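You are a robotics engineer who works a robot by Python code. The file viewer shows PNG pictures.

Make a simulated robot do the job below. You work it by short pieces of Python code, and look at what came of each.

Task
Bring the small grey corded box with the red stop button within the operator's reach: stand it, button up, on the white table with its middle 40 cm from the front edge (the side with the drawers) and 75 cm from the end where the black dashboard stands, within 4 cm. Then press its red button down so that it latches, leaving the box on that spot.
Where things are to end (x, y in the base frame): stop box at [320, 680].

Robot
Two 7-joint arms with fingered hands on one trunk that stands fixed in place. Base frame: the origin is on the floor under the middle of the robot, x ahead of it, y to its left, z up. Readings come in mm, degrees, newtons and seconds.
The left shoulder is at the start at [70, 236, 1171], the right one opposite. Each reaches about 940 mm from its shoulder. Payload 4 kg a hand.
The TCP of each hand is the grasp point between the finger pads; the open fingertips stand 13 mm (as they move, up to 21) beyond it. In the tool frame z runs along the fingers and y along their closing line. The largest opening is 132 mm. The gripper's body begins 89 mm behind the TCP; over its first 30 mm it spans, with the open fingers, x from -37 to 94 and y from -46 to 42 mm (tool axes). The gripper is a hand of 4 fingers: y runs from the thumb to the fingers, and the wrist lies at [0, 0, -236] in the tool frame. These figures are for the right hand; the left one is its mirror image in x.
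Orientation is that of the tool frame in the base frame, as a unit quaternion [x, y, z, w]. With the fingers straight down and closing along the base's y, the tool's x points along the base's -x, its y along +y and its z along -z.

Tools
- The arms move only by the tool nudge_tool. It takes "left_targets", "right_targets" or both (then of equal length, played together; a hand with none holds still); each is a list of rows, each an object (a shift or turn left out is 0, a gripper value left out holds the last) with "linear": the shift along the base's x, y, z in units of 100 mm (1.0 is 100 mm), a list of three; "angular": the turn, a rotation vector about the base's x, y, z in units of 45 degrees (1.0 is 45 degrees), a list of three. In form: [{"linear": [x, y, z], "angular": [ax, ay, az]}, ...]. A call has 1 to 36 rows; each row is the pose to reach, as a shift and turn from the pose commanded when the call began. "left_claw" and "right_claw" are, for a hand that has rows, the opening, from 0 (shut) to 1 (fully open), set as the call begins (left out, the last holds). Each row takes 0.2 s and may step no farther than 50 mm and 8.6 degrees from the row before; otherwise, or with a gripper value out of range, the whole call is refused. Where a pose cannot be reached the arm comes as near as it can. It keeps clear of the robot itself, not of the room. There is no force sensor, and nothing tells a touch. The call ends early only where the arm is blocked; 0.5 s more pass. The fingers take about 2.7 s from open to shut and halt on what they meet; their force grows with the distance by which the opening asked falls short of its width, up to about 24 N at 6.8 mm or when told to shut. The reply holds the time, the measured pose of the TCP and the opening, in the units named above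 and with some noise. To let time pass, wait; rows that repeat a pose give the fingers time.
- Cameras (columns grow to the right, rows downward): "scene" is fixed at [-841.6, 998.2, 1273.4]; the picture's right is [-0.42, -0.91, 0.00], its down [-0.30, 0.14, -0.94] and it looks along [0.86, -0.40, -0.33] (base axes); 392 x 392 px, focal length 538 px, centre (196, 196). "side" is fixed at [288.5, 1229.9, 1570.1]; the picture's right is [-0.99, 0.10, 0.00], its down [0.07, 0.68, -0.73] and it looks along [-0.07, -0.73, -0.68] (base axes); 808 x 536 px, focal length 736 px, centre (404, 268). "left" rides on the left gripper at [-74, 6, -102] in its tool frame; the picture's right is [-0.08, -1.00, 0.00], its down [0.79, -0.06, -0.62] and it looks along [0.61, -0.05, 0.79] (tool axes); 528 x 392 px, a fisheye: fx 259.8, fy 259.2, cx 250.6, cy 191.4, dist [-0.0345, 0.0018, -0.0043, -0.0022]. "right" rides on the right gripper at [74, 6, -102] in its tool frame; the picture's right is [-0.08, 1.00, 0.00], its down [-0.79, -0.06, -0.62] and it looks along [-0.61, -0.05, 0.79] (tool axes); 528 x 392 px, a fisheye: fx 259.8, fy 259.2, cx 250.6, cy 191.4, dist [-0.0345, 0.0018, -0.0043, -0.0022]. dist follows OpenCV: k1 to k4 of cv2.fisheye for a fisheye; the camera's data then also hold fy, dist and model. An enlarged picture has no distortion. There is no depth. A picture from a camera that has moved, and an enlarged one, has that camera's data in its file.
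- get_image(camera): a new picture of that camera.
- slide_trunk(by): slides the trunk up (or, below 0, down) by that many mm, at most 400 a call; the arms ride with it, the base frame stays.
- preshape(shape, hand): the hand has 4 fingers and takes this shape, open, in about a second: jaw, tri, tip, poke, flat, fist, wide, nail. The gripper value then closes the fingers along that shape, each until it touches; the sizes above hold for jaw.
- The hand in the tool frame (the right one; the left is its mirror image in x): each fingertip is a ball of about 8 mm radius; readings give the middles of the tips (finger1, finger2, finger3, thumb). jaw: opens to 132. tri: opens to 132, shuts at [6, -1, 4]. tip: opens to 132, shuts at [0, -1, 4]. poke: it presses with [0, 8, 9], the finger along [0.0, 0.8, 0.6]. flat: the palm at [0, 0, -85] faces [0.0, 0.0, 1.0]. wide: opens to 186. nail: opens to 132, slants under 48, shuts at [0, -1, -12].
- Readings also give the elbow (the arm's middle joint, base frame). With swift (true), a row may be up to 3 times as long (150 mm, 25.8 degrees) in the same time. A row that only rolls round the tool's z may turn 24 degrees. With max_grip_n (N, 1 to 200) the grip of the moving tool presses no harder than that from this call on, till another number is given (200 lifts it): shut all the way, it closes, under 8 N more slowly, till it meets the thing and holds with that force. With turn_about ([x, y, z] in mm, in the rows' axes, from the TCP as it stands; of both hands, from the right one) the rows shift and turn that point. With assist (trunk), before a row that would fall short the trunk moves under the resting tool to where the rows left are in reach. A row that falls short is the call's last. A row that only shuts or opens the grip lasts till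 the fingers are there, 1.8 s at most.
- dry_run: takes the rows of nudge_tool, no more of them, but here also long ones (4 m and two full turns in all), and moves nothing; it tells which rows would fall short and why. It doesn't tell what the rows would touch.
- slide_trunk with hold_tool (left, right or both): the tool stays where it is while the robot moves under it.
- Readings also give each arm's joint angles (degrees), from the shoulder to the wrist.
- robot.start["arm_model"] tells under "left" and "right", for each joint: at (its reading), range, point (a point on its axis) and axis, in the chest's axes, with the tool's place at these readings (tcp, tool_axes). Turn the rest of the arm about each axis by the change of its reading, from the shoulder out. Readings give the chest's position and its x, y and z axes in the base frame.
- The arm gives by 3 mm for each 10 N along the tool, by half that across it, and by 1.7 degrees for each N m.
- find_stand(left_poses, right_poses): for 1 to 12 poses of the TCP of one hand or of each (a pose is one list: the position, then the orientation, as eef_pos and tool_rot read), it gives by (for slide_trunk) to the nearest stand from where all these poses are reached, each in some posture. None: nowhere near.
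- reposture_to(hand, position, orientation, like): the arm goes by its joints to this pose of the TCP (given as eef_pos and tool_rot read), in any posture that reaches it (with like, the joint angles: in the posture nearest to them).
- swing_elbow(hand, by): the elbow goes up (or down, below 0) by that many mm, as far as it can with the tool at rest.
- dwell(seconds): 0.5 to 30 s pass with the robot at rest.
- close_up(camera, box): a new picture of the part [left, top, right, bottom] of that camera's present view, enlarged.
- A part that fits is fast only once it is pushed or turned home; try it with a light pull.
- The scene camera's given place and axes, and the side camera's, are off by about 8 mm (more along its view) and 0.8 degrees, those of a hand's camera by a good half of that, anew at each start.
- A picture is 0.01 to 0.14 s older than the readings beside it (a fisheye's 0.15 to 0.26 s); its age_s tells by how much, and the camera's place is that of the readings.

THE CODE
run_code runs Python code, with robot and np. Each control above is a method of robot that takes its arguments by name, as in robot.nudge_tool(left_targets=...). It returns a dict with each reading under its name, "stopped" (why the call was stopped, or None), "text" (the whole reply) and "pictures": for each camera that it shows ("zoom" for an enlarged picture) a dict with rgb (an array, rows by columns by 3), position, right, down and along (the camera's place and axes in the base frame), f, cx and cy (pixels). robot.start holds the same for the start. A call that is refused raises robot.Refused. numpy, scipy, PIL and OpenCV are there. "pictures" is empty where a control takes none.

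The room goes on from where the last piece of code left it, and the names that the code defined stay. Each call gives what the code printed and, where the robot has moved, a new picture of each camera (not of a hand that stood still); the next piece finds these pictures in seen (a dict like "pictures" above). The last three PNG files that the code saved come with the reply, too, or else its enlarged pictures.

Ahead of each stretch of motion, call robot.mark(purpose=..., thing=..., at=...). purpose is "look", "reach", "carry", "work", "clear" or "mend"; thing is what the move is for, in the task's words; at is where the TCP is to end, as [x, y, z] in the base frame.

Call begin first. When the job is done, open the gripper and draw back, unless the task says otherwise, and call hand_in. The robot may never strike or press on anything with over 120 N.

Request:
begin()

```text
The code runs in /workdir/runs/start0.
clock: 0.0
left_eef_pos: [424.4, 536.9, 1052.9]
left_tool_rot: [0.0, 1.0, 0.0, -0.001]
left_finger_gap: 131.7
left_shape: jaw
left_fingertips: [[-23.2, 73.5, 3.8], [-0.1, 75.0, 5.2], [23.0, 73.8, 4.3], [-0.8, -75.5, 3.3]]
left_joint angles: [-6.4, 139.6, -9.7, 101.3, -59.5, 44.4, -157.5]
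left_elbow: [129.6, 465.7, 1424.0]
right_eef_pos: [484.0, 40.5, 1100.0]
right_tool_rot: [-0.001, 1.0, 0.001, 0.0]
right_finger_gap: 132.2
right_shape: jaw
right_fingertips: [[22.3, 74.3, 5.4], [-0.2, 74.2, 6.0], [-23.1, 73.5, 5.4], [-0.2, -74.9, 3.2]]
right_joint angles: [131.6, 2.3, -103.1, 84.6, -83.7, 42.2, 79.8]
right_elbow: [335.1, -220.2, 1394.8]
trunk travel left (down, up): [-650.0, 290.0]
chest position: [3.9, 1.8, 1170.4]
chest axes: [[1.0, 0.0004, -0.0029], [-0.0004, 1.0, -0.0019], [0.0029, 0.0019, 1.0]]
at 0 s; pictures: scene, right, left, side
```

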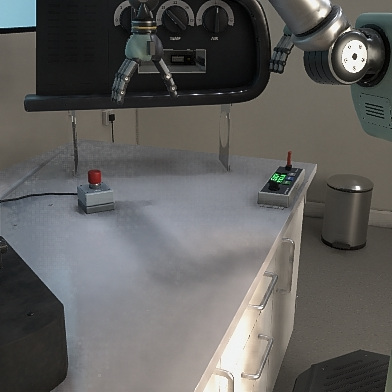

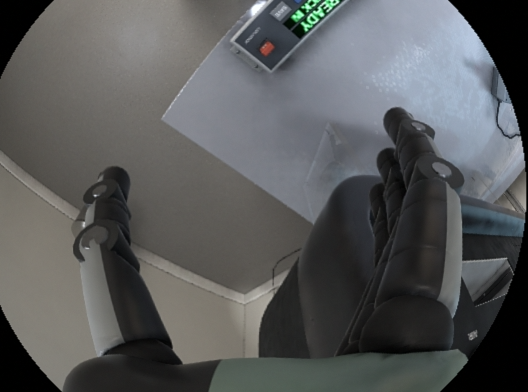

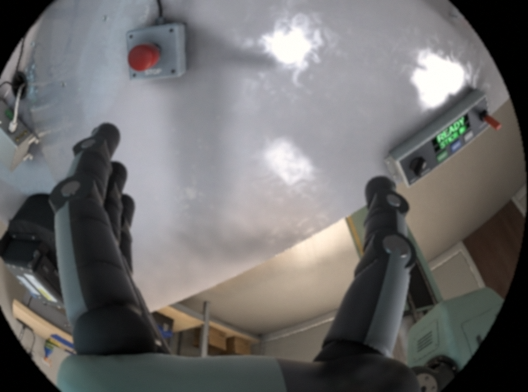

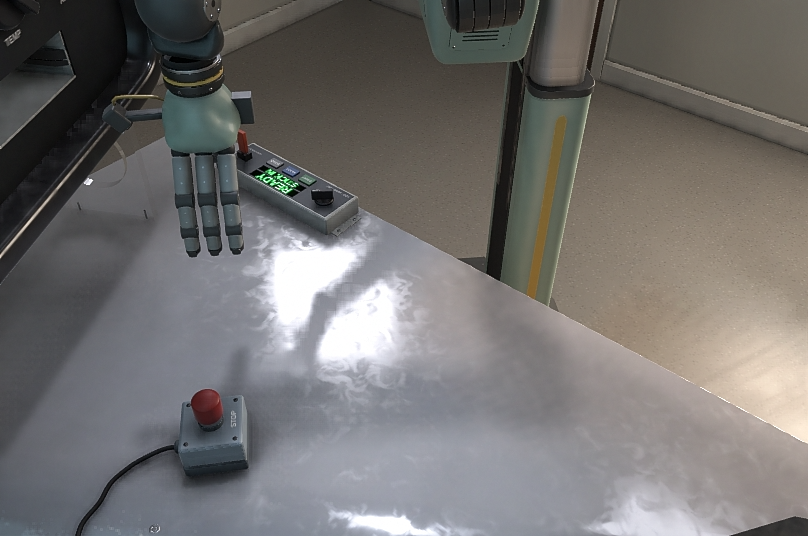

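```python
import numpy as np, cv2
from PIL import Image
S=robot.start
print(S.keys())
for k,v in S['pictures'].items():
    print(k,{a:(b if a!='rgb' else b.shape) for a,b in v.items()})
print(S['arm_model'])
z1=robot.close_up(camera='side',box=[150,370,290,490])
z2=robot.close_up(camera='scene',box=[60,155,140,225])
z3=robot.close_up(camera='left',box=[110,5,210,95])
for i,z in enumerate([z1,z2,z3]):
    p=z['pictures']['zoom']
    print({a:(b if a!='rgb' else b.shape) for a,b in p.items()})
    Image.fromarray(p['rgb']).save(f'z{i}.png')
```

```text
dict_keys(['stopped', 'text', 'clock', 'left_eef_pos', 'left_tool_rot', 'left_finger_gap', 'left_shape', 'left_fingertips', 'left_joint angles', 'left_elbow', 'right_eef_pos', 'right_tool_rot', 'right_finger_gap', 'right_shape', 'right_fingertips', 'right_joint angles', 'right_elbow', 'trunk travel left (down, up)', 'chest position', 'chest axes', 'pictures', 'arm_model'])
scene {'position': array([-841.6,  998.2, 1273.4]), 'right': array([-0.4218, -0.9067,  0.    ]), 'down': array([-0.2971,  0.1382, -0.9448]), 'along': array([ 0.8566, -0.3985, -0.3277]), 'f': 538.5, 'cx': 196.0, 'cy': 196.0, 'age_s': 0.097, 'rgb': (392, 392, 3)}
right {'position': array([ 409.3,   45. , 1200.5]), 'right': array([ 0.0762,  0.9971, -0.001 ]), 'down': array([ 0.7856, -0.0595,  0.6159]), 'along': array([ 0.614 , -0.0477, -0.7879]), 'f': 259.8, 'cx': 250.6, 'cy': 191.4, 'fy': 259.2, 'dist': array([-0.0345,  0.0018, -0.0043, -0.0022]), 'model': 'fisheye', 'age_s': 0.25, 'rgb': (392, 528, 3)}
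left {'position': array([ 498.1,  543.7, 1154.5]), 'right': array([ 7.81e-02, -9.97e-01, -2.00e-04]), 'down': array([-0.7837, -0.0615,  0.6181]), 'along': array([-0.6163, -0.0481, -0.7861]), 'f': 259.8, 'cx': 250.6, 'cy': 191.4, 'fy': 259.2, 'dist': array([-0.0345,  0.0018, -0.0043, -0.0022]), 'model': 'fisheye', 'age_s': 0.186, 'rgb': (392, 528, 3)}
side {'position': array([ 288.5, 1229.9, 1570.1]), 'right': array([-0.9947,  0.1027,  0.    ]), 'down': array([ 0.0702,  0.6794, -0.7304]), 'along': array([-0.075 , -0.7265, -0.683 ]), 'f': 736.3, 'cx': 404.0, 'cy': 268.0, 'age_s': 0.097, 'rgb': (536, 808, 3)}
{'left': {'at': [-6.36, 139.63, -9.68, 101.27, -59.51, 44.39, -157.55], 'range': [[-66.0, 170.0], [-23.0, 147.0], [-147.0, 147.0], [2.0, 144.0], [-84.0, 84.0], [-115.0, 115.0], [-172.0, 172.0]], 'point': [[66.6, 160.0, 0.8], [66.6, 233.3, 0.9], [75.1, 300.6, 80.0], [125.5, 461.8, 257.7], [395.5, 482.4, 179.4], [416.7, 533.2, 123.5], [417.0, 533.4, 68.5]], 'axis': [[0.0, -1.0, -0.0019], [0.9942, 0.0002, -0.1078], [-0.0821, -0.6462, -0.7587], [-0.236, 0.7522, -0.6152], [-0.2698, -0.6589, -0.7022], [-0.9242, 0.3819, -0.0033], [-0.0045, -0.0023, 1.0]], 'slides': [False, False, False, False, False, False, False], 'tcp': [417.8, 533.8, -112.8], 'tool_axes': [[-1.0, 0.0, -0.0045], [-0.0001, 1.0, 0.0023], [0.0045, 0.0023, -1.0]]}, 'right': {'at': [131.55, 2.29, -103.06, 84.57, -83.66, 42.22, 79.79], 'range': [[-66.0, 170.0], [-23.0, 147.0], [-147.0, 147.0], [2.0, 144.0], [-84.0, 84.0], [-115.0, 115.0], [-172.0, 172.0]], 'point': [[66.6, -164.5, 0.2], [66.6, -237.8, 0.0], [144.3, -242.1, 69.3], [331.3, -221.5, 226.5], [423.8, 44.8, 226.1], [476.0, 35.6, 168.2], [476.3, 35.8, 113.2]], 'axis': [[0.0, -1.0, -0.0019], [0.6655, 0.0014, -0.7464], [0.7458, -0.0413, 0.6649], [-0.6415,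 0.2243, 0.7336], [0.7255, -0.1331, 0.6752], [0.1768, 0.9842, 0.0041], [0.0051, 0.0033, -1.0]], 'slides': [False, False, False, False, False, False, False], 'tcp': [477.2, 36.4, -68.2], 'tool_axes': [[-1.0, -0.0004, -0.0051], [-0.0004, 1.0, 0.0033], [0.0051, 0.0033, -1.0]]}}
{'position': array([ 288.5, 1229.9, 1570.1]), 'right': array([-0.9947,  0.1027,  0.    ]), 'down': array([ 0.0702,  0.6794, -0.7304]), 'along': array([-0.075 , -0.7265, -0.683 ]), 'f': 3288.9, 'cx': 1225.9, 'cy': -455.6, 'age_s': 0.097, 'rgb': (536, 808, 3)}
{'position': array([-841.6,  998.2, 1273.4]), 'right': array([-0.4218, -0.9067,  0.    ]), 'down': array([-0.2971,  0.1382, -0.9448]), 'along': array([ 0.8566, -0.3985, -0.3277]), 'f': 2638.7, 'cx': 666.4, 'cy': 225.4, 'age_s': 0.097, 'rgb': (392, 392, 3)}
{'position': array([ 498.1,  543.7, 1154.5]), 'right': array([ 7.81e-02, -9.97e-01, -2.00e-04]), 'down': array([-0.7837, -0.0615,  0.6181]), 'along': array([-0.6163, -0.0481, -0.7861]), 'f': 781.1, 'cx': 644.0, 'cy': 837.4, 'age_s': 0.186, 'rgb': (528, 528, 3)}
at 0 s; pictures: z0.png, z1.png, z2.png
```

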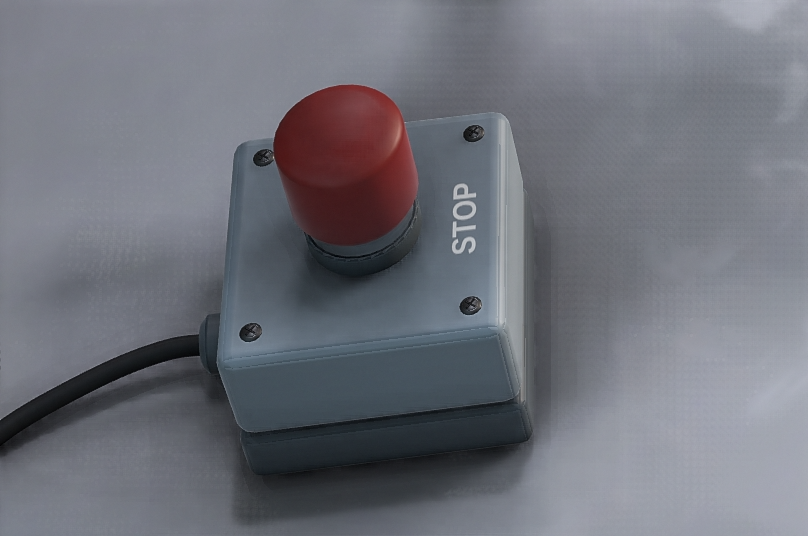

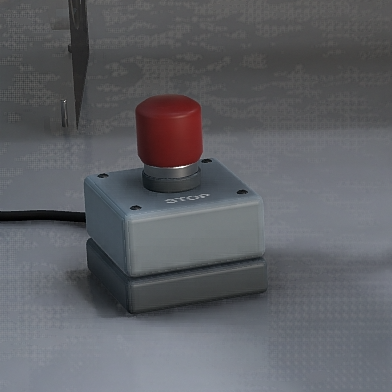

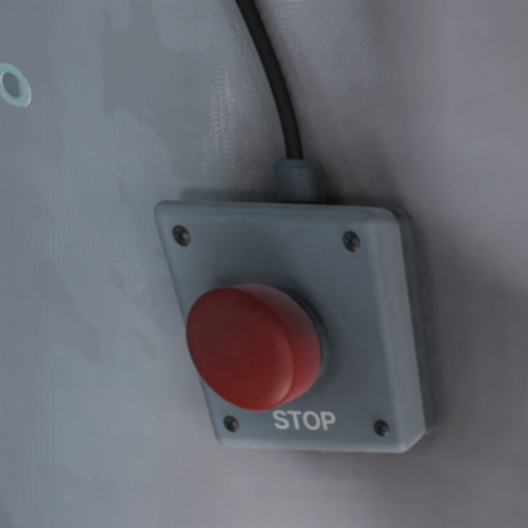

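```python
def ray(p,u,v):
    if p.get('model')=='fisheye':
        K=np.array([[p['f'],0,p['cx']],[0,p['fy'],p['cy']],[0,0,1]])
        q=cv2.fisheye.undistortPoints(np.array([[[u,v]]],float),K,np.array(p['dist']))[0,0]
        a,b=q
    else:
        a=(u-p['cx'])/p['f']; b=(v-p['cy'])/p.get('fy',p['f'])
    d=a*np.array(p['right'])+b*np.array(p['down'])+np.array(p['along'])
    return np.array(p['position'],float), d/np.linalg.norm(d)
def tri(rs):
    A=np.zeros((3,3));b=np.zeros(3)
    for o,d in rs:
        M=np.eye(3)-np.outer(d,d);A+=M;b+=M@o
    x=np.linalg.solve(A,b)
    return x,[round(float(np.linalg.norm(np.cross(x-o,d))),1) for o,d in rs]
def onz(p,u,v,z):
    o,d=ray(p,u,v); return o+d*(z-o[2])/d[2]
def proj(p,X):
    d=np.array(X,float)-p['position']
    c=np.array([d@p['right'],d@p['down'],d@p['along']])
    if p.get('model')=='fisheye':
        r=np.hypot(c[0],c[1]);th=np.arctan2(r,c[2]);k=p['dist']
        td=th*(1+k[0]*th**2+k[1]*th**4+k[2]*th**6+k[3]*th**8)
        return np.array([p['cx']+p['f']*td*c[0]/r,p['cy']+p['fy']*td*c[1]/r])
    return np.array([p['cx']+p['f']*c[0]/c[2],p['cy']+p['f']*c[1]/c[2]])
Z=[z['pictures']['zoom'] for z in (z1,z2,z3)]
pts={'++':[(250,332),(103,175),(181,236)],'+-':[(264,157),(207,160),(352,241)],'--':[(474,133),(242,192),(381,428)],'-+':[(471,305),(135,208),(232,424)],'btn':[(338,135),(168,103),(235,347)]}
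np.set_printoptions(precision=1,suppress=True)
for k,v in pts.items():
    rs=[ray(Z[i],*v[i]) for i in range(3)]
    print(k,tri(rs),'| side+left',tri([rs[0],rs[2]]),'| side+scene',tri(rs[:2]), '| scene+left',tri(rs[1:]))
P=S['pictures']
for n in P: Image.fromarray(P[n]['rgb']).resize((P[n]['rgb'].shape[1]*2,P[n]['rgb'].shape[0]*2),Image.LANCZOS).save(f's_{n}.png')
```

```text
++ (array([489.9, 706.3, 830.8]), [10.3, 9.2, 12.4]) | side+left (array([489.6, 705. , 814.7]), [7.7, 7.7]) | side+scene (array([492.4, 713. , 835.8]), [6.8, 6.8]) | scene+left (array([485.8, 700.9, 837.6]), [8.6, 8.6])
+- (array([492.6, 649.2, 831.5]), [10.8, 8.4, 11.8]) | side+left (array([492.6, 646.5, 814.1]), [7.5, 7.5]) | side+scene (array([495.1, 655.8, 835.2]), [7.0, 7.0]) | scene+left (array([488.6, 644.4, 838.9]), [7.5, 7.5])
-- (array([436.2, 646.4, 830.8]), [10.5, 7.5, 10.9]) | side+left (array([434.5, 643.9, 815.5]), [7.6, 7.6]) | side+scene (array([438.5, 652.7, 833.8]), [6.8, 6.8]) | scene+left (array([433.8, 641.7, 837.5]), [6.8, 6.8])
-+ (array([433.2, 703.2, 830.1]), [10.2, 8.6, 11.9]) | side+left (array([431.5, 701.7, 815.3]), [7.8, 7.8]) | side+scene (array([435.7, 710. , 834.5]), [6.5, 6.5]) | scene+left (array([430.7, 698. , 836.3]), [8.1, 8.1])
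btn (array([463.6, 676.3, 873.8]), [10.6, 9.3, 10.7]) | side+left (array([462.6, 675.1, 858.2]), [6.5, 6.5]) | side+scene (array([464.7, 683. , 878.4]), [7.7, 7.7]) | scene+left (array([461.6, 670.7, 880.8]), [7.3, 7.3])
at 0 s; pictures: s_right.png, s_left.png, s_side.png
```

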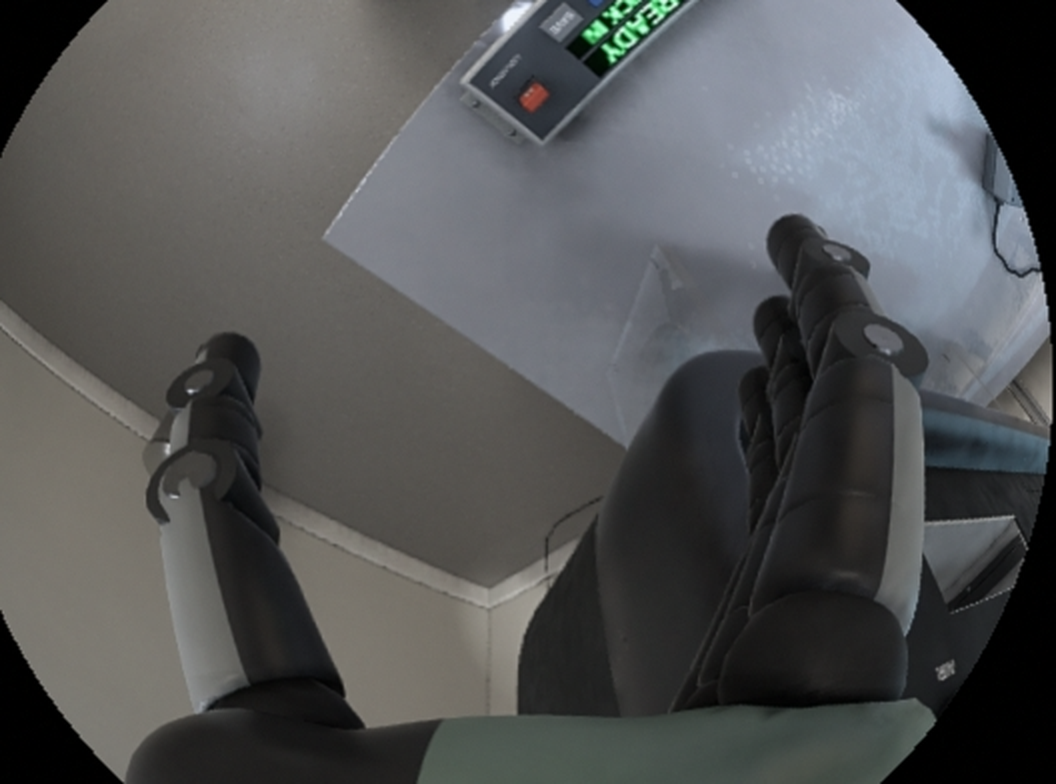

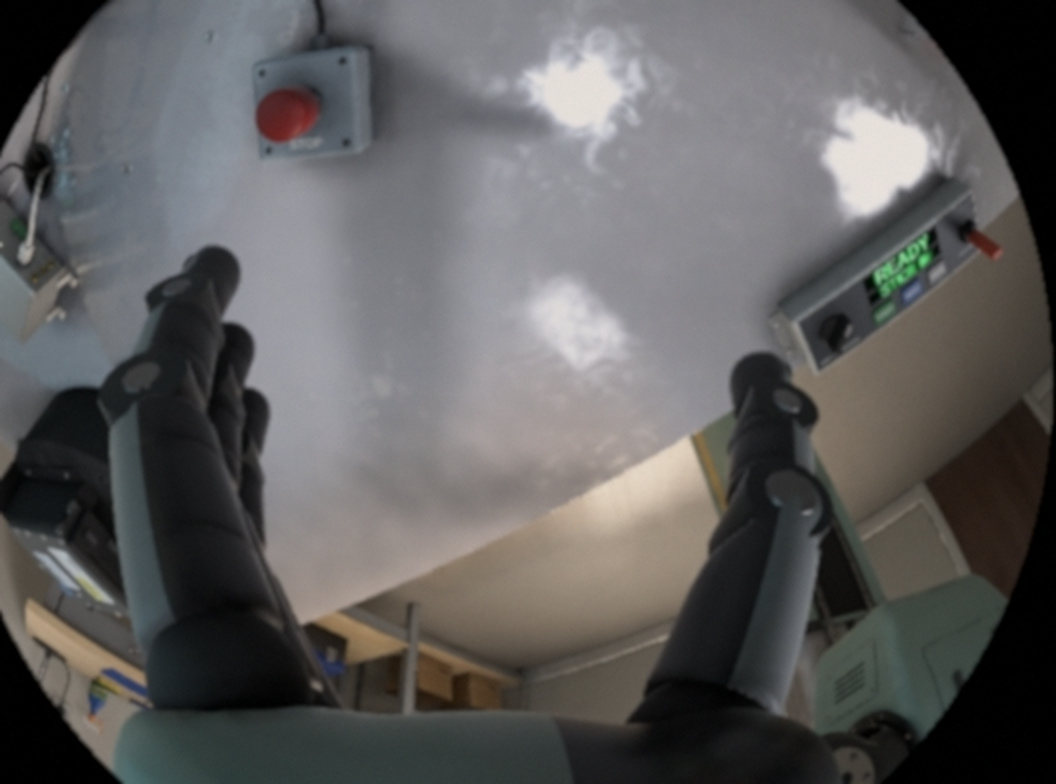

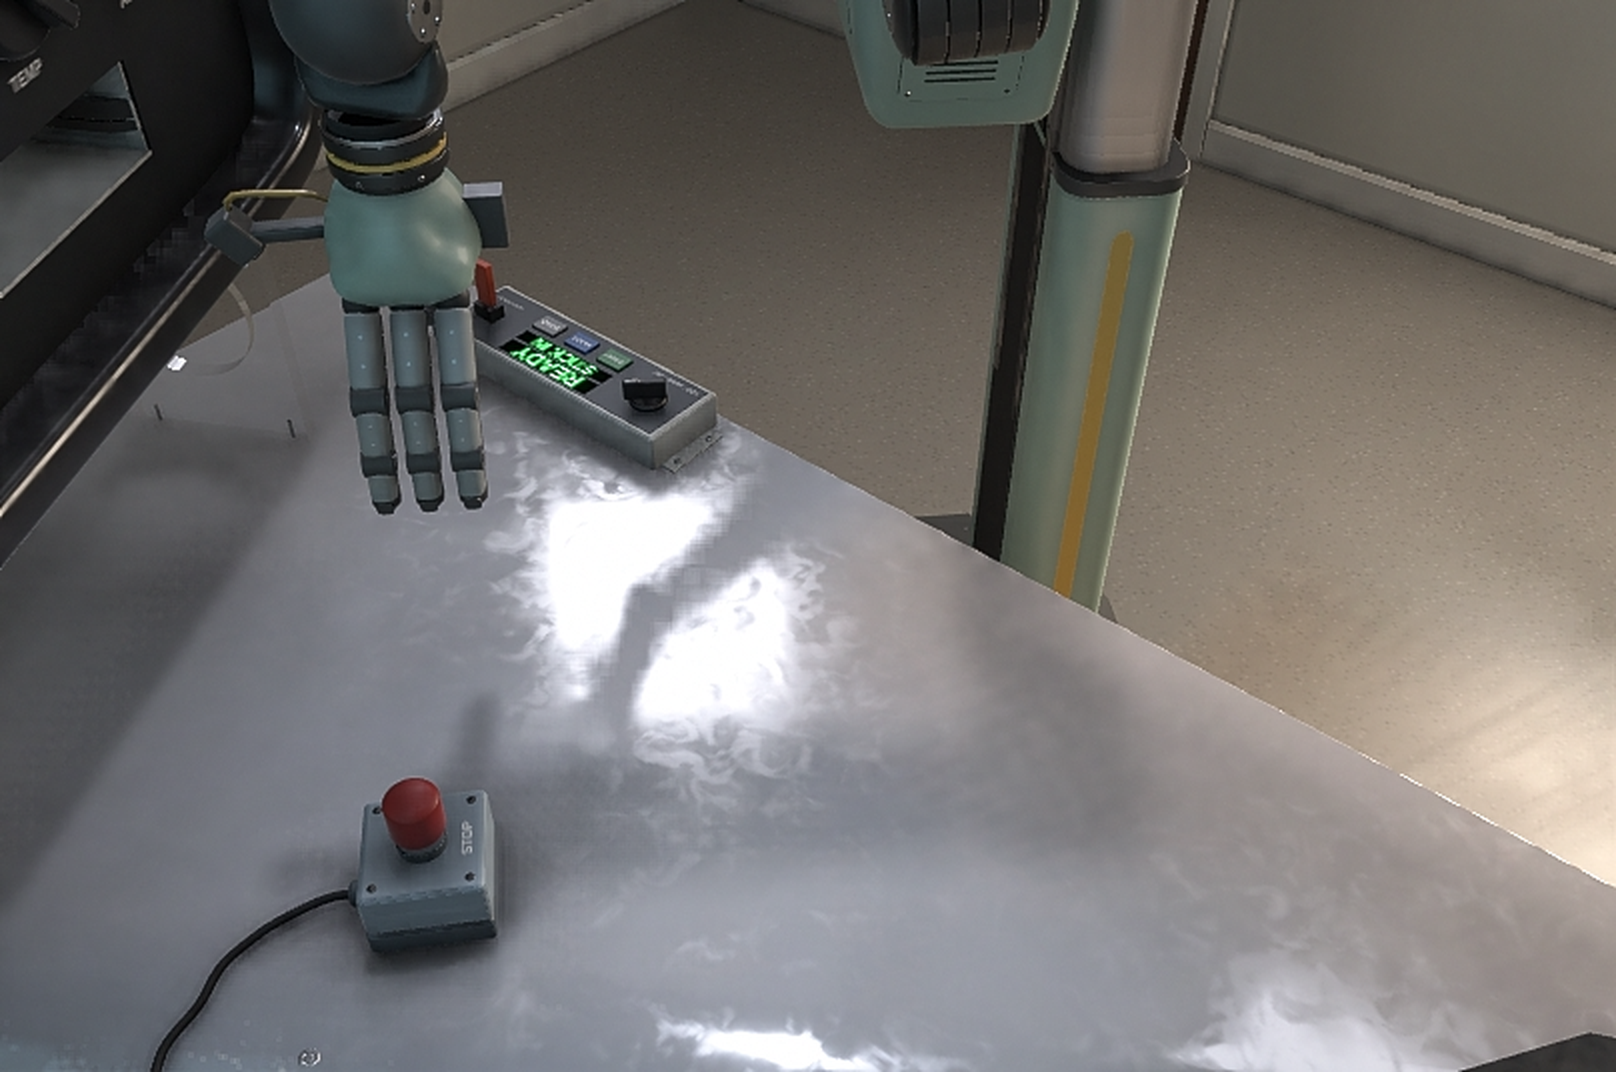

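```python
def zoom(cam,box,name=None,marks=None):
    p=robot.close_up(camera=cam,box=box)['pictures']['zoom']
    im=p['rgb'].copy()
    if marks is not None:
        for X in marks:
            u,v=proj(p,X); cv2.drawMarker(im,(int(round(u)),int(round(v))),(0,255,0),cv2.MARKER_CROSS,10,1)
    if name: Image.fromarray(im).save(name)
    return p
from scipy.spatial.transform import Rotation as Rot
def tips(r,h='left'):
    R=Rot.from_quat(r[h+'_tool_rot']).as_matrix()
    return np.array(r[h+'_eef_pos'])+np.array(r[h+'_fingertips'])@R.T
T0=tips(S);print(T0)
a1=zoom('side',[160,190,280,280],'a1.png',T0)
a2=zoom('scene',[105,40,185,120],'a2.png',T0)
a3=zoom('side',[220,110,380,250],'a3.png')
```

```text
[[ 447.6  610.4 1049.1]
 [ 424.5  611.9 1047.7]
 [ 401.4  610.7 1048.6]
 [ 425.2  461.4 1049.6]]
at 0 s; pictures: a1.png, a2.png, a3.png
```

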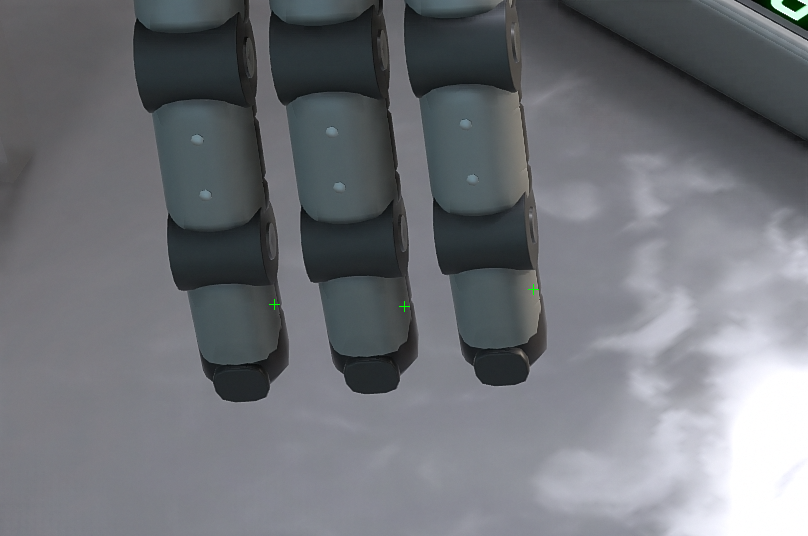

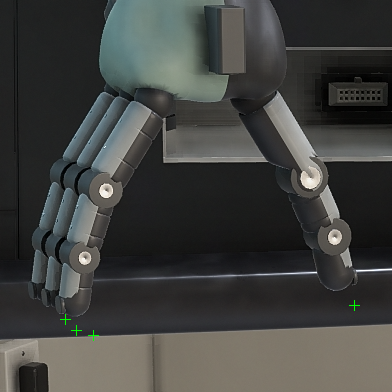

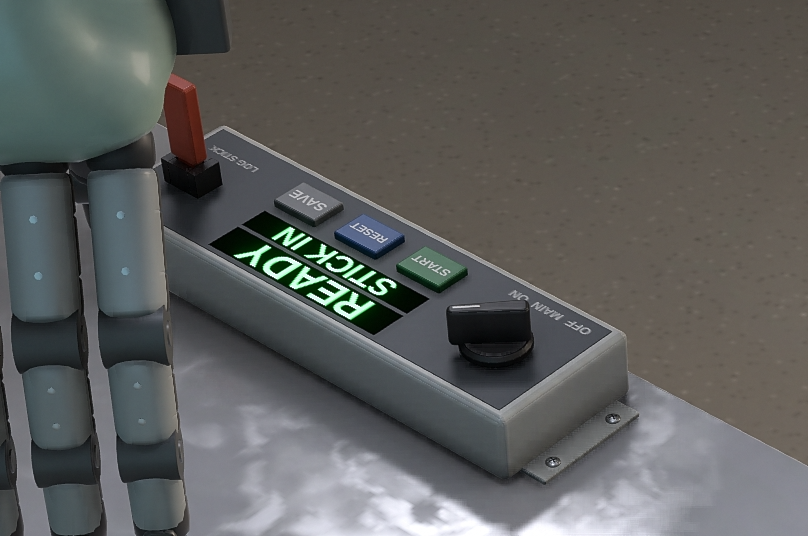

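```python
b1=zoom('scene',[245,140,325,220],'b1.png')
b2=zoom('left',[375,75,510,200],'b2.png')
b3=zoom('right',[150,0,350,140],'b3.png')
```

```text
at 0 s; pictures: b1.png, b2.png, b3.png
```

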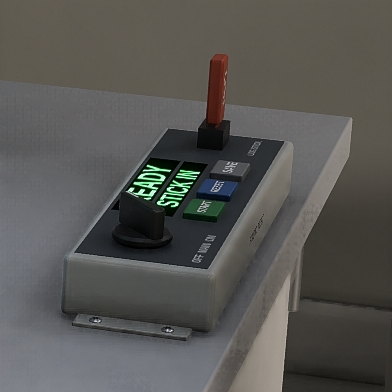

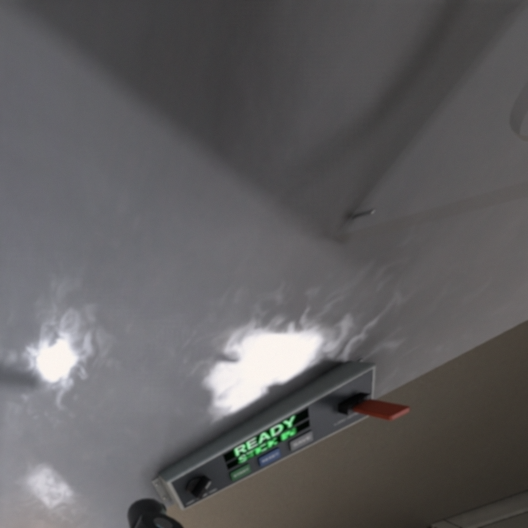

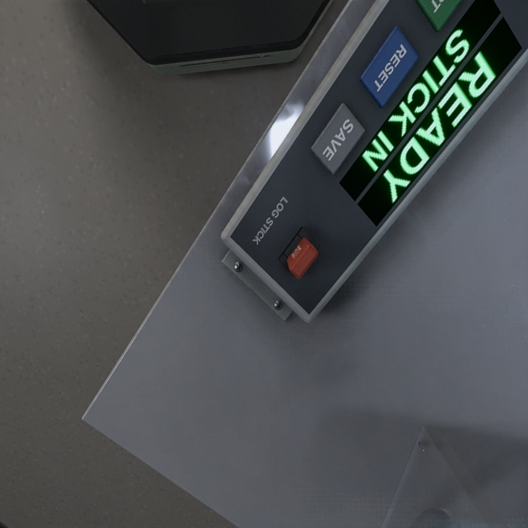

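```python
from scipy.optimize import least_squares
cams=['side','scene','left','right']
def corr(p,c):
    q=dict(p);R=Rot.from_rotvec(np.radians(c[3:])).as_matrix()
    q['position']=np.array(p['position'])+c[:3]
    for k in('right','down','along'): q[k]=R@np.array(p[k])
    return q
obs=[]
for k,v in pts.items():
    for i in range(3): obs.append((k,cams[i],Z[i],v[i],3 if k=='btn' else 1))
for cam,p,d in [('side',a3,dict(save=(308,200),reset=(369,234),start=(432,267),s1=(552,462),s2=(613,419))),
 ('scene',b1,dict(save=(231,168),reset=(217,188),start=(204,208),s1=(95,320),s2=(169,329),corner=(352,118))),
 ('left',b2,dict(save=(301,441),reset=(270,457),start=(240,472))),
 ('right',b3,dict(save=(338,137),reset=(389,65),corner=(83,417)))]:
    for k,uv in d.items(): obs.append((k,cam,p,uv,1))
T0n=np.array(S['left_eef_pos'])+np.array([[23,74,-5],[0,74,-5],[-23,74,-5],[0,-76,-4]])
T0r=np.array(S['right_eef_pos'])+np.array([[-23,74,-5],[0,74,-5],[23,74,-5],[0,-76,-4]])
known=[('side',a1,(246,352),T0n[0]),('side',a1,(375,344),T0n[1]),('side',a1,(503,336),T0n[2]),('scene',a2,(77,302),T0n[2]),('scene',a2,(338,277),T0n[3]),
('left',P['left'],(106,136),T0n[0]),('left',P['left'],(380,190.5),T0n[3]),('right',P['right'],(398,121),T0r[0]),('right',P['right'],(114.5,181),T0r[3])]
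for c,p,uv,X in known: print(c,uv,proj(p,X))
names=sorted({o[0] for o in obs})
X0=np.array([tri([ray(o[2],*o[3]) for o in obs if o[0]==n])[0] for n in names])
def res(x):
    C=dict(zip(cams,x[:24].reshape(4,6)));X=dict(zip(names,x[24:].reshape(-1,3)));r=[]
    for k,c,p,uv,s in obs: r+=list((proj(corr(p,C[c]),X[k])-uv)/(2*s))
    for c,p,uv,Y in known:
        r+=list((proj(corr(p,C[c]),Y)-uv)/(p['f']/np.linalg.norm(Y-p['position'])*1.5))
    for c in cams:
        s=1 if c in('side','scene') else .55
        r+=list(C[c][:3]/(6*s))+list(C[c][3:]/(.6*s))
    zs=[X[k][2] for k in('++','+-','--','-+')]; r+=list((np.array(zs)-np.mean(zs))/.3)
    r+=[(X['s1'][2]-X['corner'][2]-3)/1.5,(X['s2'][2]-X['corner'][2]-3)/1.5]
    return np.array(r)
sol=least_squares(res,np.r_[np.zeros(24),X0.ravel()])
C=dict(zip(cams,sol.x[:24].reshape(4,6)));X=dict(zip(names,sol.x[24:].reshape(-1,3)))
np.set_printoptions(precision=2,suppress=True)
print(sol.cost);print(C)
cov=np.linalg.inv(sol.jac.T@sol.jac);sd=np.sqrt(np.diag(cov))[24:].reshape(-1,3)
for n,s in zip(names,sd):print(n,X[n],s)
zt=X['corner'][2]
sc=corr(P['side'],C['side'])
e1=onz(sc,740/2,428/2,zt);e2=onz(sc,1610/2,885/2,zt);print(e1,e2)
rc=corr(b3,C['right']);e3=onz(rc,236,526,zt);print(e3)
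u=(e2-X['corner']);u/=np.linalg.norm(u);n=np.array([u[1],-u[0],0]);print(u,n,(e3-X['corner'])/np.linalg.norm(e3-X['corner']))
print('target from edges',X['corner']+750*u+400*n)
zc=corr(Z[0],C['side'])
for uv in [(254,474),(532,439)]: print(onz(zc,*uv,zt))
for uv in [(219,362),(503,328),(507,113),(236,143)]: print(onz(zc,*uv,X['++'][2]-1))
```

```text
side (246, 352) [276.5 310.1]
side (375, 344) [405.1 301.5]
side (503, 336) [533.2 293. ]
scene (77, 302) [ 92.6 336.3]
scene (338, 277) [355.8 306.2]
left (106, 136) [108.1 130.7]
left (380, 190.5) [385.9 187.1]
right (398, 121) [397.4 134.5]
right (114.5, 181) [118.4 189.8]
9.830939503013497
{'side': array([ 0.14, -4.88, -0.24, -0.4 ,  0.65,  0.03]), 'scene': array([-7.22,  3.53, -1.09, -0.5 ,  0.81, -0.27]), 'left': array([ 3.6 , -1.65,  2.17, -0.2 , -0.3 , -0.05]), 'right': array([ 5.6 ,  0.79,  0.76,  0.29, -0.23, -0.22])}
++ [488.05 698.56 818.73] [1.43 1.25 1.4 ]
+- [490.96 640.62 818.72] [1.33 1.2  1.39]
-+ [430.23 695.6  818.7 ] [1.38 1.24 1.39]
-- [433.18 638.   818.73] [1.28 1.21 1.38]
btn [461.3  669.09 862.38] [1.64 1.68 2.23]
corner [ 572.24 -131.27  763.02] [2.78 2.9  2.32]
reset [371.12 122.09 802.07] [1.62 1.73 2.02]
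s1 [292.27 253.71 766.23] [1.71 1.86 2.06]
s2 [263.61 225.05 766.22] [1.77 1.95 2.13]
save [399.86  92.97 802.73] [1.63 1.76 2.11]
start [341.9  151.91 802.57] [1.73 2.06 2.14]
[235.75 208.68 763.02] [-292.81  732.89  763.02]
[701.32  -6.83 763.02]
[-0.71  0.71  0.  ] [0.71 0.71 0.  ] [0.72 0.69 0.  ]
target from edges [324.33 681.78 763.02]
[496.71 706.39 763.02]
[421.03 702.59 763.02]
[495.6  706.63 817.73]
[421.52 703.1  817.73]
[424.57 630.97 817.73]
[499.54 634.41 817.73]
at 0 s; pictures: none, as the robot has not moved
```

```python
c1=zoom('left',[0,40,110,200],'c1.png')
c2=zoom('right',[460,40,528,160],'c2.png')
c3=zoom('scene',[0,130,140,330],'c3.png')
for uv in [(350/2,893/2),(300/2,908/2),(240/2,945/2),(200/2,1005/2),(157/2,1070/2)]: print(onz(sc,*uv,766))
scn=corr(P['scene'],C['scene'])
for uv in [(75,194),(40,195),(20,198),(0,201)]: print('scene',onz(scn,*uv,766))
rr=corr(P['right'],C['right'])
for uv in [(998/2,205/2),(995/2,240/2),(1010/2,270/2),(1035/2,272/2)]: print('right',onz(rr,*uv,766))
lc=corr(P['left'],C['left'])
for uv in [(45/2,80/2),(38/2,150/2),(35/2,170/2),(20/2,230/2),(60/2,290/2)]: print('left',onz(lc,*uv,766))
```

```text
[515.17 663.73 766.  ]
[545.03 671.97 766.  ]
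[577.75 695.38 766.  ]
[594.11 734.57 766.  ]
[610.46 774.22 766.  ]
scene [578.78 696.09 766.  ]
scene [608.15 786.81 766.  ]
scene [604.49 840.9  766.  ]
scene [600.96 893.21 766.  ]
right [518.47 682.26 766.  ]
right [569.71 694.9  766.  ]
right [611.35 766.32 766.  ]
right [607.06 863.49 766.  ]
left [539.61 989.84 766.  ]
left [ 464.33 1011.71  766.  ]
left [ 443.06 1022.69  766.  ]
left [ 377.57 1078.35  766.  ]
left [ 294.76 1026.38  766.  ]
at 0 s; pictures: c1.png, c2.png, c3.png
```

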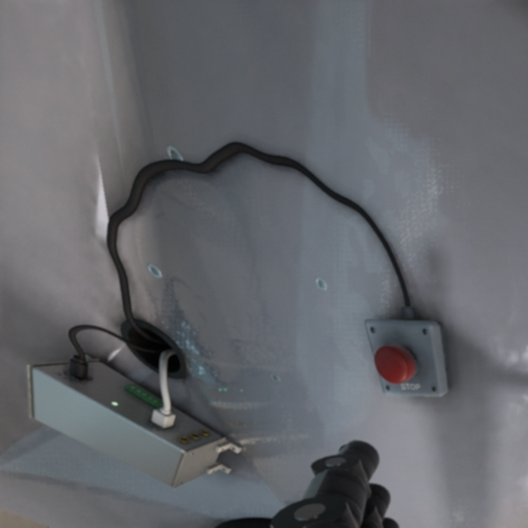

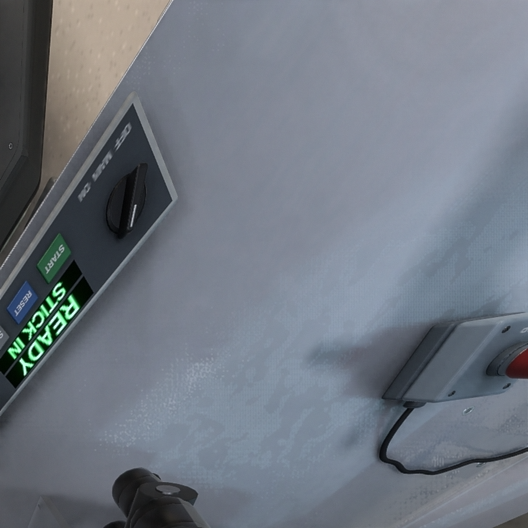

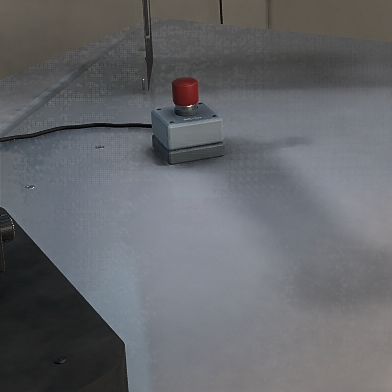

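```python
d1=zoom('side',[95,470,215,536],'d1.png')
print(onz(sc,155,529,763))
def quat(yaw): return (Rot.from_euler('z',yaw,degrees=True)*Rot.from_quat([0,1,0,0])).as_quat()
box=np.mean([X[k] for k in('++','+-','--','-+')],0);print(box)
p0=np.array(S['left_eef_pos'])
def row(d,a=(0,0,0)): return {'linear':[float(v)/100 for v in d],'angular':[float(v)/45 for v in a]}
way=[[460.6,668,930],[460.6,668,795],[460.6,668,825],[320,680,825],[320,680,795],[320,680,920]]
r=robot.dry_run(left_targets=[row(np.array(w)-p0,(0,0,3)) for w in way]);print(r['text'])
```

```text
[525.1  773.52 763.  ]
[460.61 668.2  818.72]
every row is in reach
left fingertips at the last pose, as now bent (base frame): [[337.0, 755.0, 916.0], [315.0, 754.0, 916.0], [292.0, 752.0, 916.0], [322.0, 604.0, 917.0]]
at 0 s; pictures: scene, side, d1.png
```

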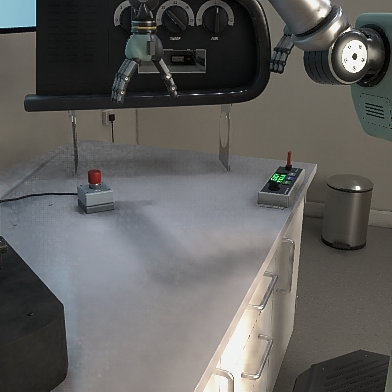

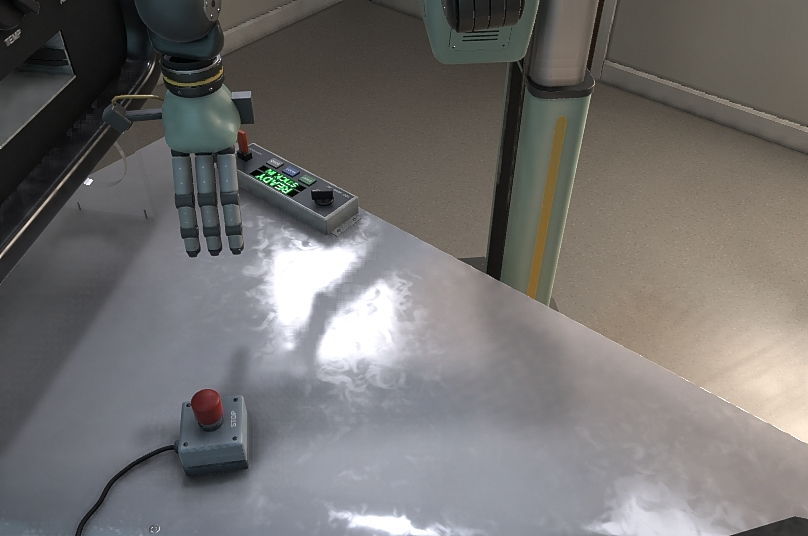

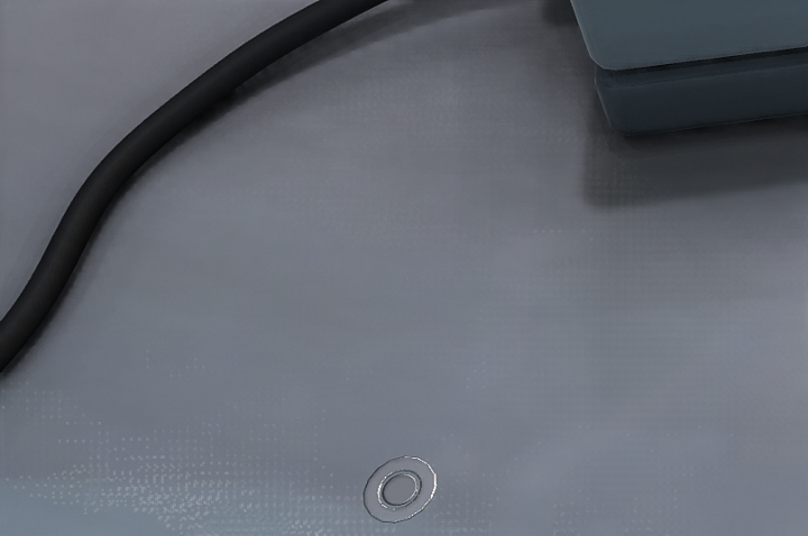

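```python
from scipy.special import comb
cmd={'p':p0.copy(),'R':Rot.from_quat([0,1,0,0])}
def bez(ctrl,n=400):
    ctrl=np.array(ctrl,float);k=len(ctrl)-1;t=np.linspace(0,1,n)[:,None]
    return sum(comb(k,i)*t**i*(1-t)**(k-i)*ctrl[i] for i in range(k+1))
def sample(curve,N):
    s=np.r_[0,np.cumsum(np.linalg.norm(np.diff(curve,axis=0),axis=1))]
    t=np.arange(1,N+1)/N;e=(1-np.cos(np.pi*t))/2
    return np.array([np.interp(e*s[-1],s,curve[:,i]) for i in range(3)]).T,e
def play(Q,rv=None,**kw):
    rows=[row(q-cmd['p'],(0,0,0) if rv is None else rv[i]) for i,q in enumerate(Q)]
    r=robot.nudge_tool(left_targets=rows,**kw)
    cmd['p']=np.array(Q[-1],float)
    if rv is not None: cmd['R']=Rot.from_rotvec(np.radians(rv[-1]))*cmd['R']
    print('stopped',r['stopped'],'| t',r['clock'],'| pos',r['left_eef_pos'],'cmd',cmd['p'],'| rot',r['left_tool_rot'],'| gap',r['left_finger_gap'],'| tips',r['left_fingertips'])
    return r
G=np.array([460.6,668.8,808])
Q,e=sample(bez([p0,[460.6,668.8,1030],[460.6,668.8,990],[460.6,668.8,930],G]),14)
print(Q)
rv=np.outer(np.clip(e/0.7,0,1),[0,0,2.9])
robot.mark(purpose='reach',thing='stop box',at=G.tolist())
r=play(Q,rv,left_claw=0.82)
print(tips(r))
```

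```text
[[ 425.47  540.8  1052.21]
 [ 428.62  552.29 1050.01]
 [ 433.67  570.68 1045.84]
 [ 440.27  594.72 1038.7 ]
 [ 447.8   622.15 1026.32]
 [ 454.78  647.58 1004.24]
 [ 458.79  662.21  971.39]
 [ 460.15  667.15  935.34]
 [ 460.51  668.46  900.74]
 [ 460.59  668.75  869.68]
 [ 460.6   668.8   843.74]
 [ 460.6   668.8   824.22]
 [ 460.6   668.8   812.11]
 [ 460.6   668.8   808.  ]]
stopped None | t 3.8 | pos [461.0, 668.1, 811.2] cmd [460.6 668.8 808. ] | rot [-0.023, 1.0, 0.0, -0.002] | gap 108.2 | tips [[-22.9, 62.3, 6.1], [0.1, 62.8, 5.9], [22.7, 62.2, 6.3], [0.7, -63.8, 4.2]]
[[480.99 731.39 805.01]
 [457.99 730.83 805.31]
 [435.44 729.19 805.  ]
 [463.22 604.33 807.  ]]
at 4 s; pictures: scene, left, side
```

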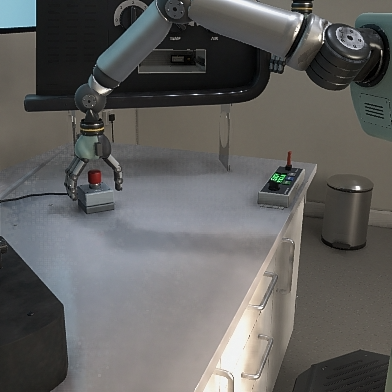

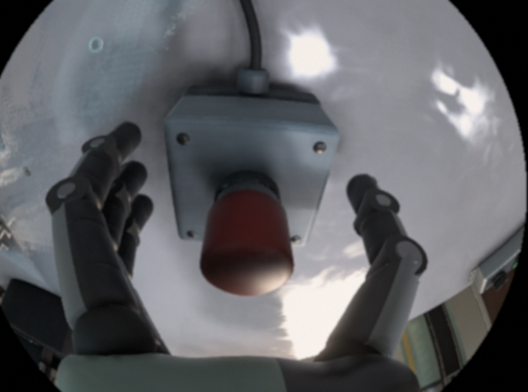

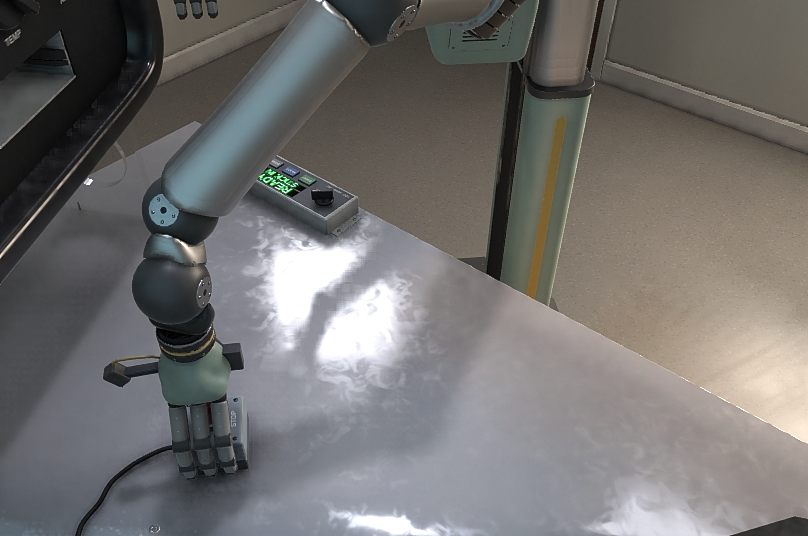

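```python
g=zoom('scene',[55,130,145,220],'g1.png')
L=robot.get_image(camera='left');print(L['left_eef_pos'])
pl=L['pictures']['left']
lc=corr(pl,C['left'])
for k,uv in {'++':(184,139),'+-':(320,148),'--':(295,239),'-+':(190,234)}.items(): print(k,onz(lc,*uv,818.7),X[k])
```

```text
Traceback (most recent call last):
  File "code9", line 3, in <module>
    L=robot.get_image(camera='left');print(L['left_eef_pos'])
                                           ~^^^^^^^^^^^^^^^^
KeyError: 'left_eef_pos'
at 4 s; pictures: g1.png
```

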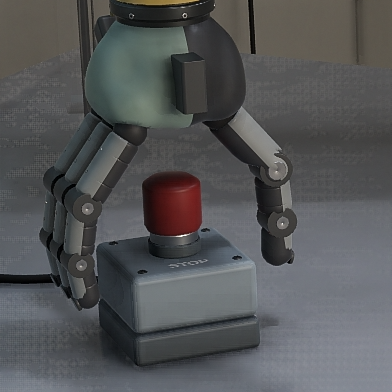

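```python
pl=L['pictures']['left'];print(pl['position'])
lc=corr(pl,C['left'])
for k,uv in {'++':(184,139),'+-':(320,148),'--':(295,239),'-+':(190,234)}.items(): print(k,onz(lc,*uv,818.7),X[k])
print(r['text'])
```

```text
[535.2 677.1 912.9]
++ [488.72 697.19 818.7 ] [488.05 698.56 818.73]
+- [491.42 639.22 818.7 ] [490.96 640.62 818.72]
-- [433.38 636.93 818.7 ] [433.18 638.   818.73]
-+ [430.26 695.88 818.7 ] [430.23 695.6  818.7 ]
clock: 3.8
left_eef_pos: [461.0, 668.1, 811.2]
left_tool_rot: [-0.023, 1.0, 0.0, -0.002]
left_finger_gap: 108.2
left_shape: jaw
left_fingertips: [[-22.9, 62.3, 6.1], [0.1, 62.8, 5.9], [22.7, 62.2, 6.3], [0.7, -63.8, 4.2]]
left_joint angles: [-48.2, 126.7, -7.6, 74.5, -32.6, 36.7, -157.4]
left_elbow: [244.3, 514.0, 1282.8]
right_eef_pos: [484.1, 40.3, 1099.7]
right_tool_rot: [-0.001, 1.0, 0.0, -0.001]
right_finger_gap: 132.2
right_shape: jaw
right_fingertips: [[22.3, 74.3, 5.4], [-0.2, 74.2, 6.0], [-23.1, 73.5, 5.4], [-0.2, -74.9, 3.2]]
right_joint angles: [131.5, 2.3, -103.0, 84.7, -83.7, 42.2, 79.8]
right_elbow: [335.1, -220.2, 1394.8]
left joints allow a turn about the tool's z of: [50.0, -350.0]
trunk travel left (down, up): [-650.0, 290.0]
chest position: [4.3, 2.3, 1170.3]
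chest axes: [[1.0, 0.0, -0.0033], [0.0, 1.0, -0.0023], [0.0033, 0.0023, 1.0]]
at 4 s; pictures: none, as the robot has not moved
```

```python
r=play([cmd['p']],left_claw=0.0)
print(tips(r))
```

```text
stopped None | t 6.2 | pos [460.6, 668.5, 811.2] cmd [460.6 668.8 808. ] | rot [-0.023, 1.0, 0.0, -0.002] | gap 70.5 | tips [[-23.5, 41.9, 5.3], [-0.2, 42.2, 5.7], [23.2, 41.0, 3.6], [0.6, -46.6, 3.0]]
[[482.13 711.44 805.81]
 [458.84 710.66 805.5 ]
 [435.53 708.39 807.7 ]
 [462.13 621.92 808.2 ]]
at 6 s; pictures: scene, left, side
```

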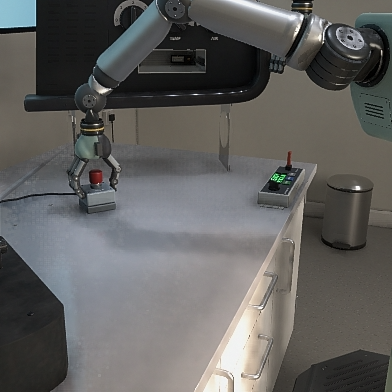

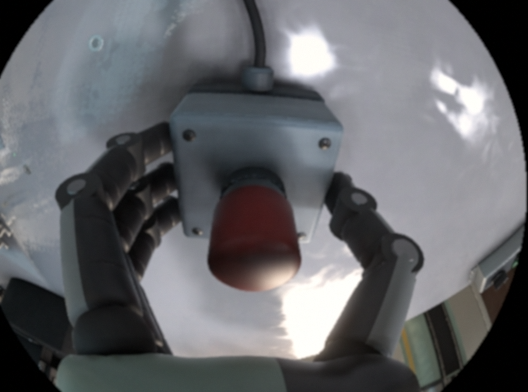

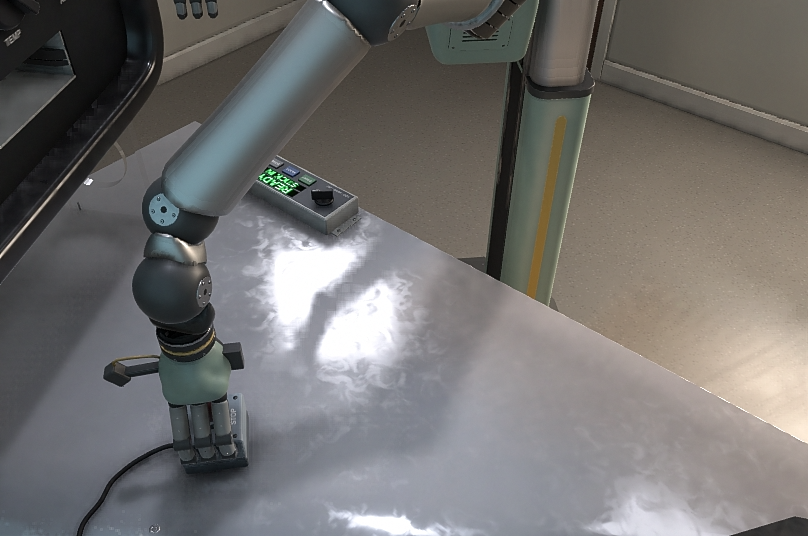

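```python
A=cmd['p'].copy();B=np.array([319.5,682.5,807.3])
Q,e=sample(bez([A,A+[0,0,45],A+[-25,2,40],B+[25,-2,40],B+[0,0,50],B]),16)
print(Q)
robot.mark(purpose='carry',thing='stop box',at=B.tolist())
r=play(Q)
h1=zoom('side',[270,380,430,500],'h1.png')
h2=zoom('scene',[70,135,170,235],'h2.png')
```

```text
[[460.58 668.8  809.81]
 [460.29 668.83 815.16]
 [458.63 668.97 823.69]
 [452.69 669.51 833.63]
 [440.59 670.67 840.91]
 [424.88 672.2  844.82]
 [407.41 673.93 846.77]
 [389.14 675.74 847.51]
 [370.86 677.56 847.19]
 [353.36 679.28 845.53]
 [337.68 680.81 841.55]
 [326.12 681.91 833.51]
 [321.08 682.36 823.06]
 [319.75 682.48 814.46]
 [319.51 682.5  809.11]
 [319.5  682.5  807.3 ]]
stopped None | t 9.6 | pos [319.3, 682.5, 810.8] cmd [319.5 682.5 807.3] | rot [-0.026, 1.0, 0.0, -0.001] | gap 70.5 | tips [[-23.5, 41.9, 5.3], [-0.2, 42.2, 5.7], [23.2, 41.0, 3.6], [0.6, -46.6, 3.0]]
at 10 s; pictures: scene, left, side, h1.png, h2.png
```

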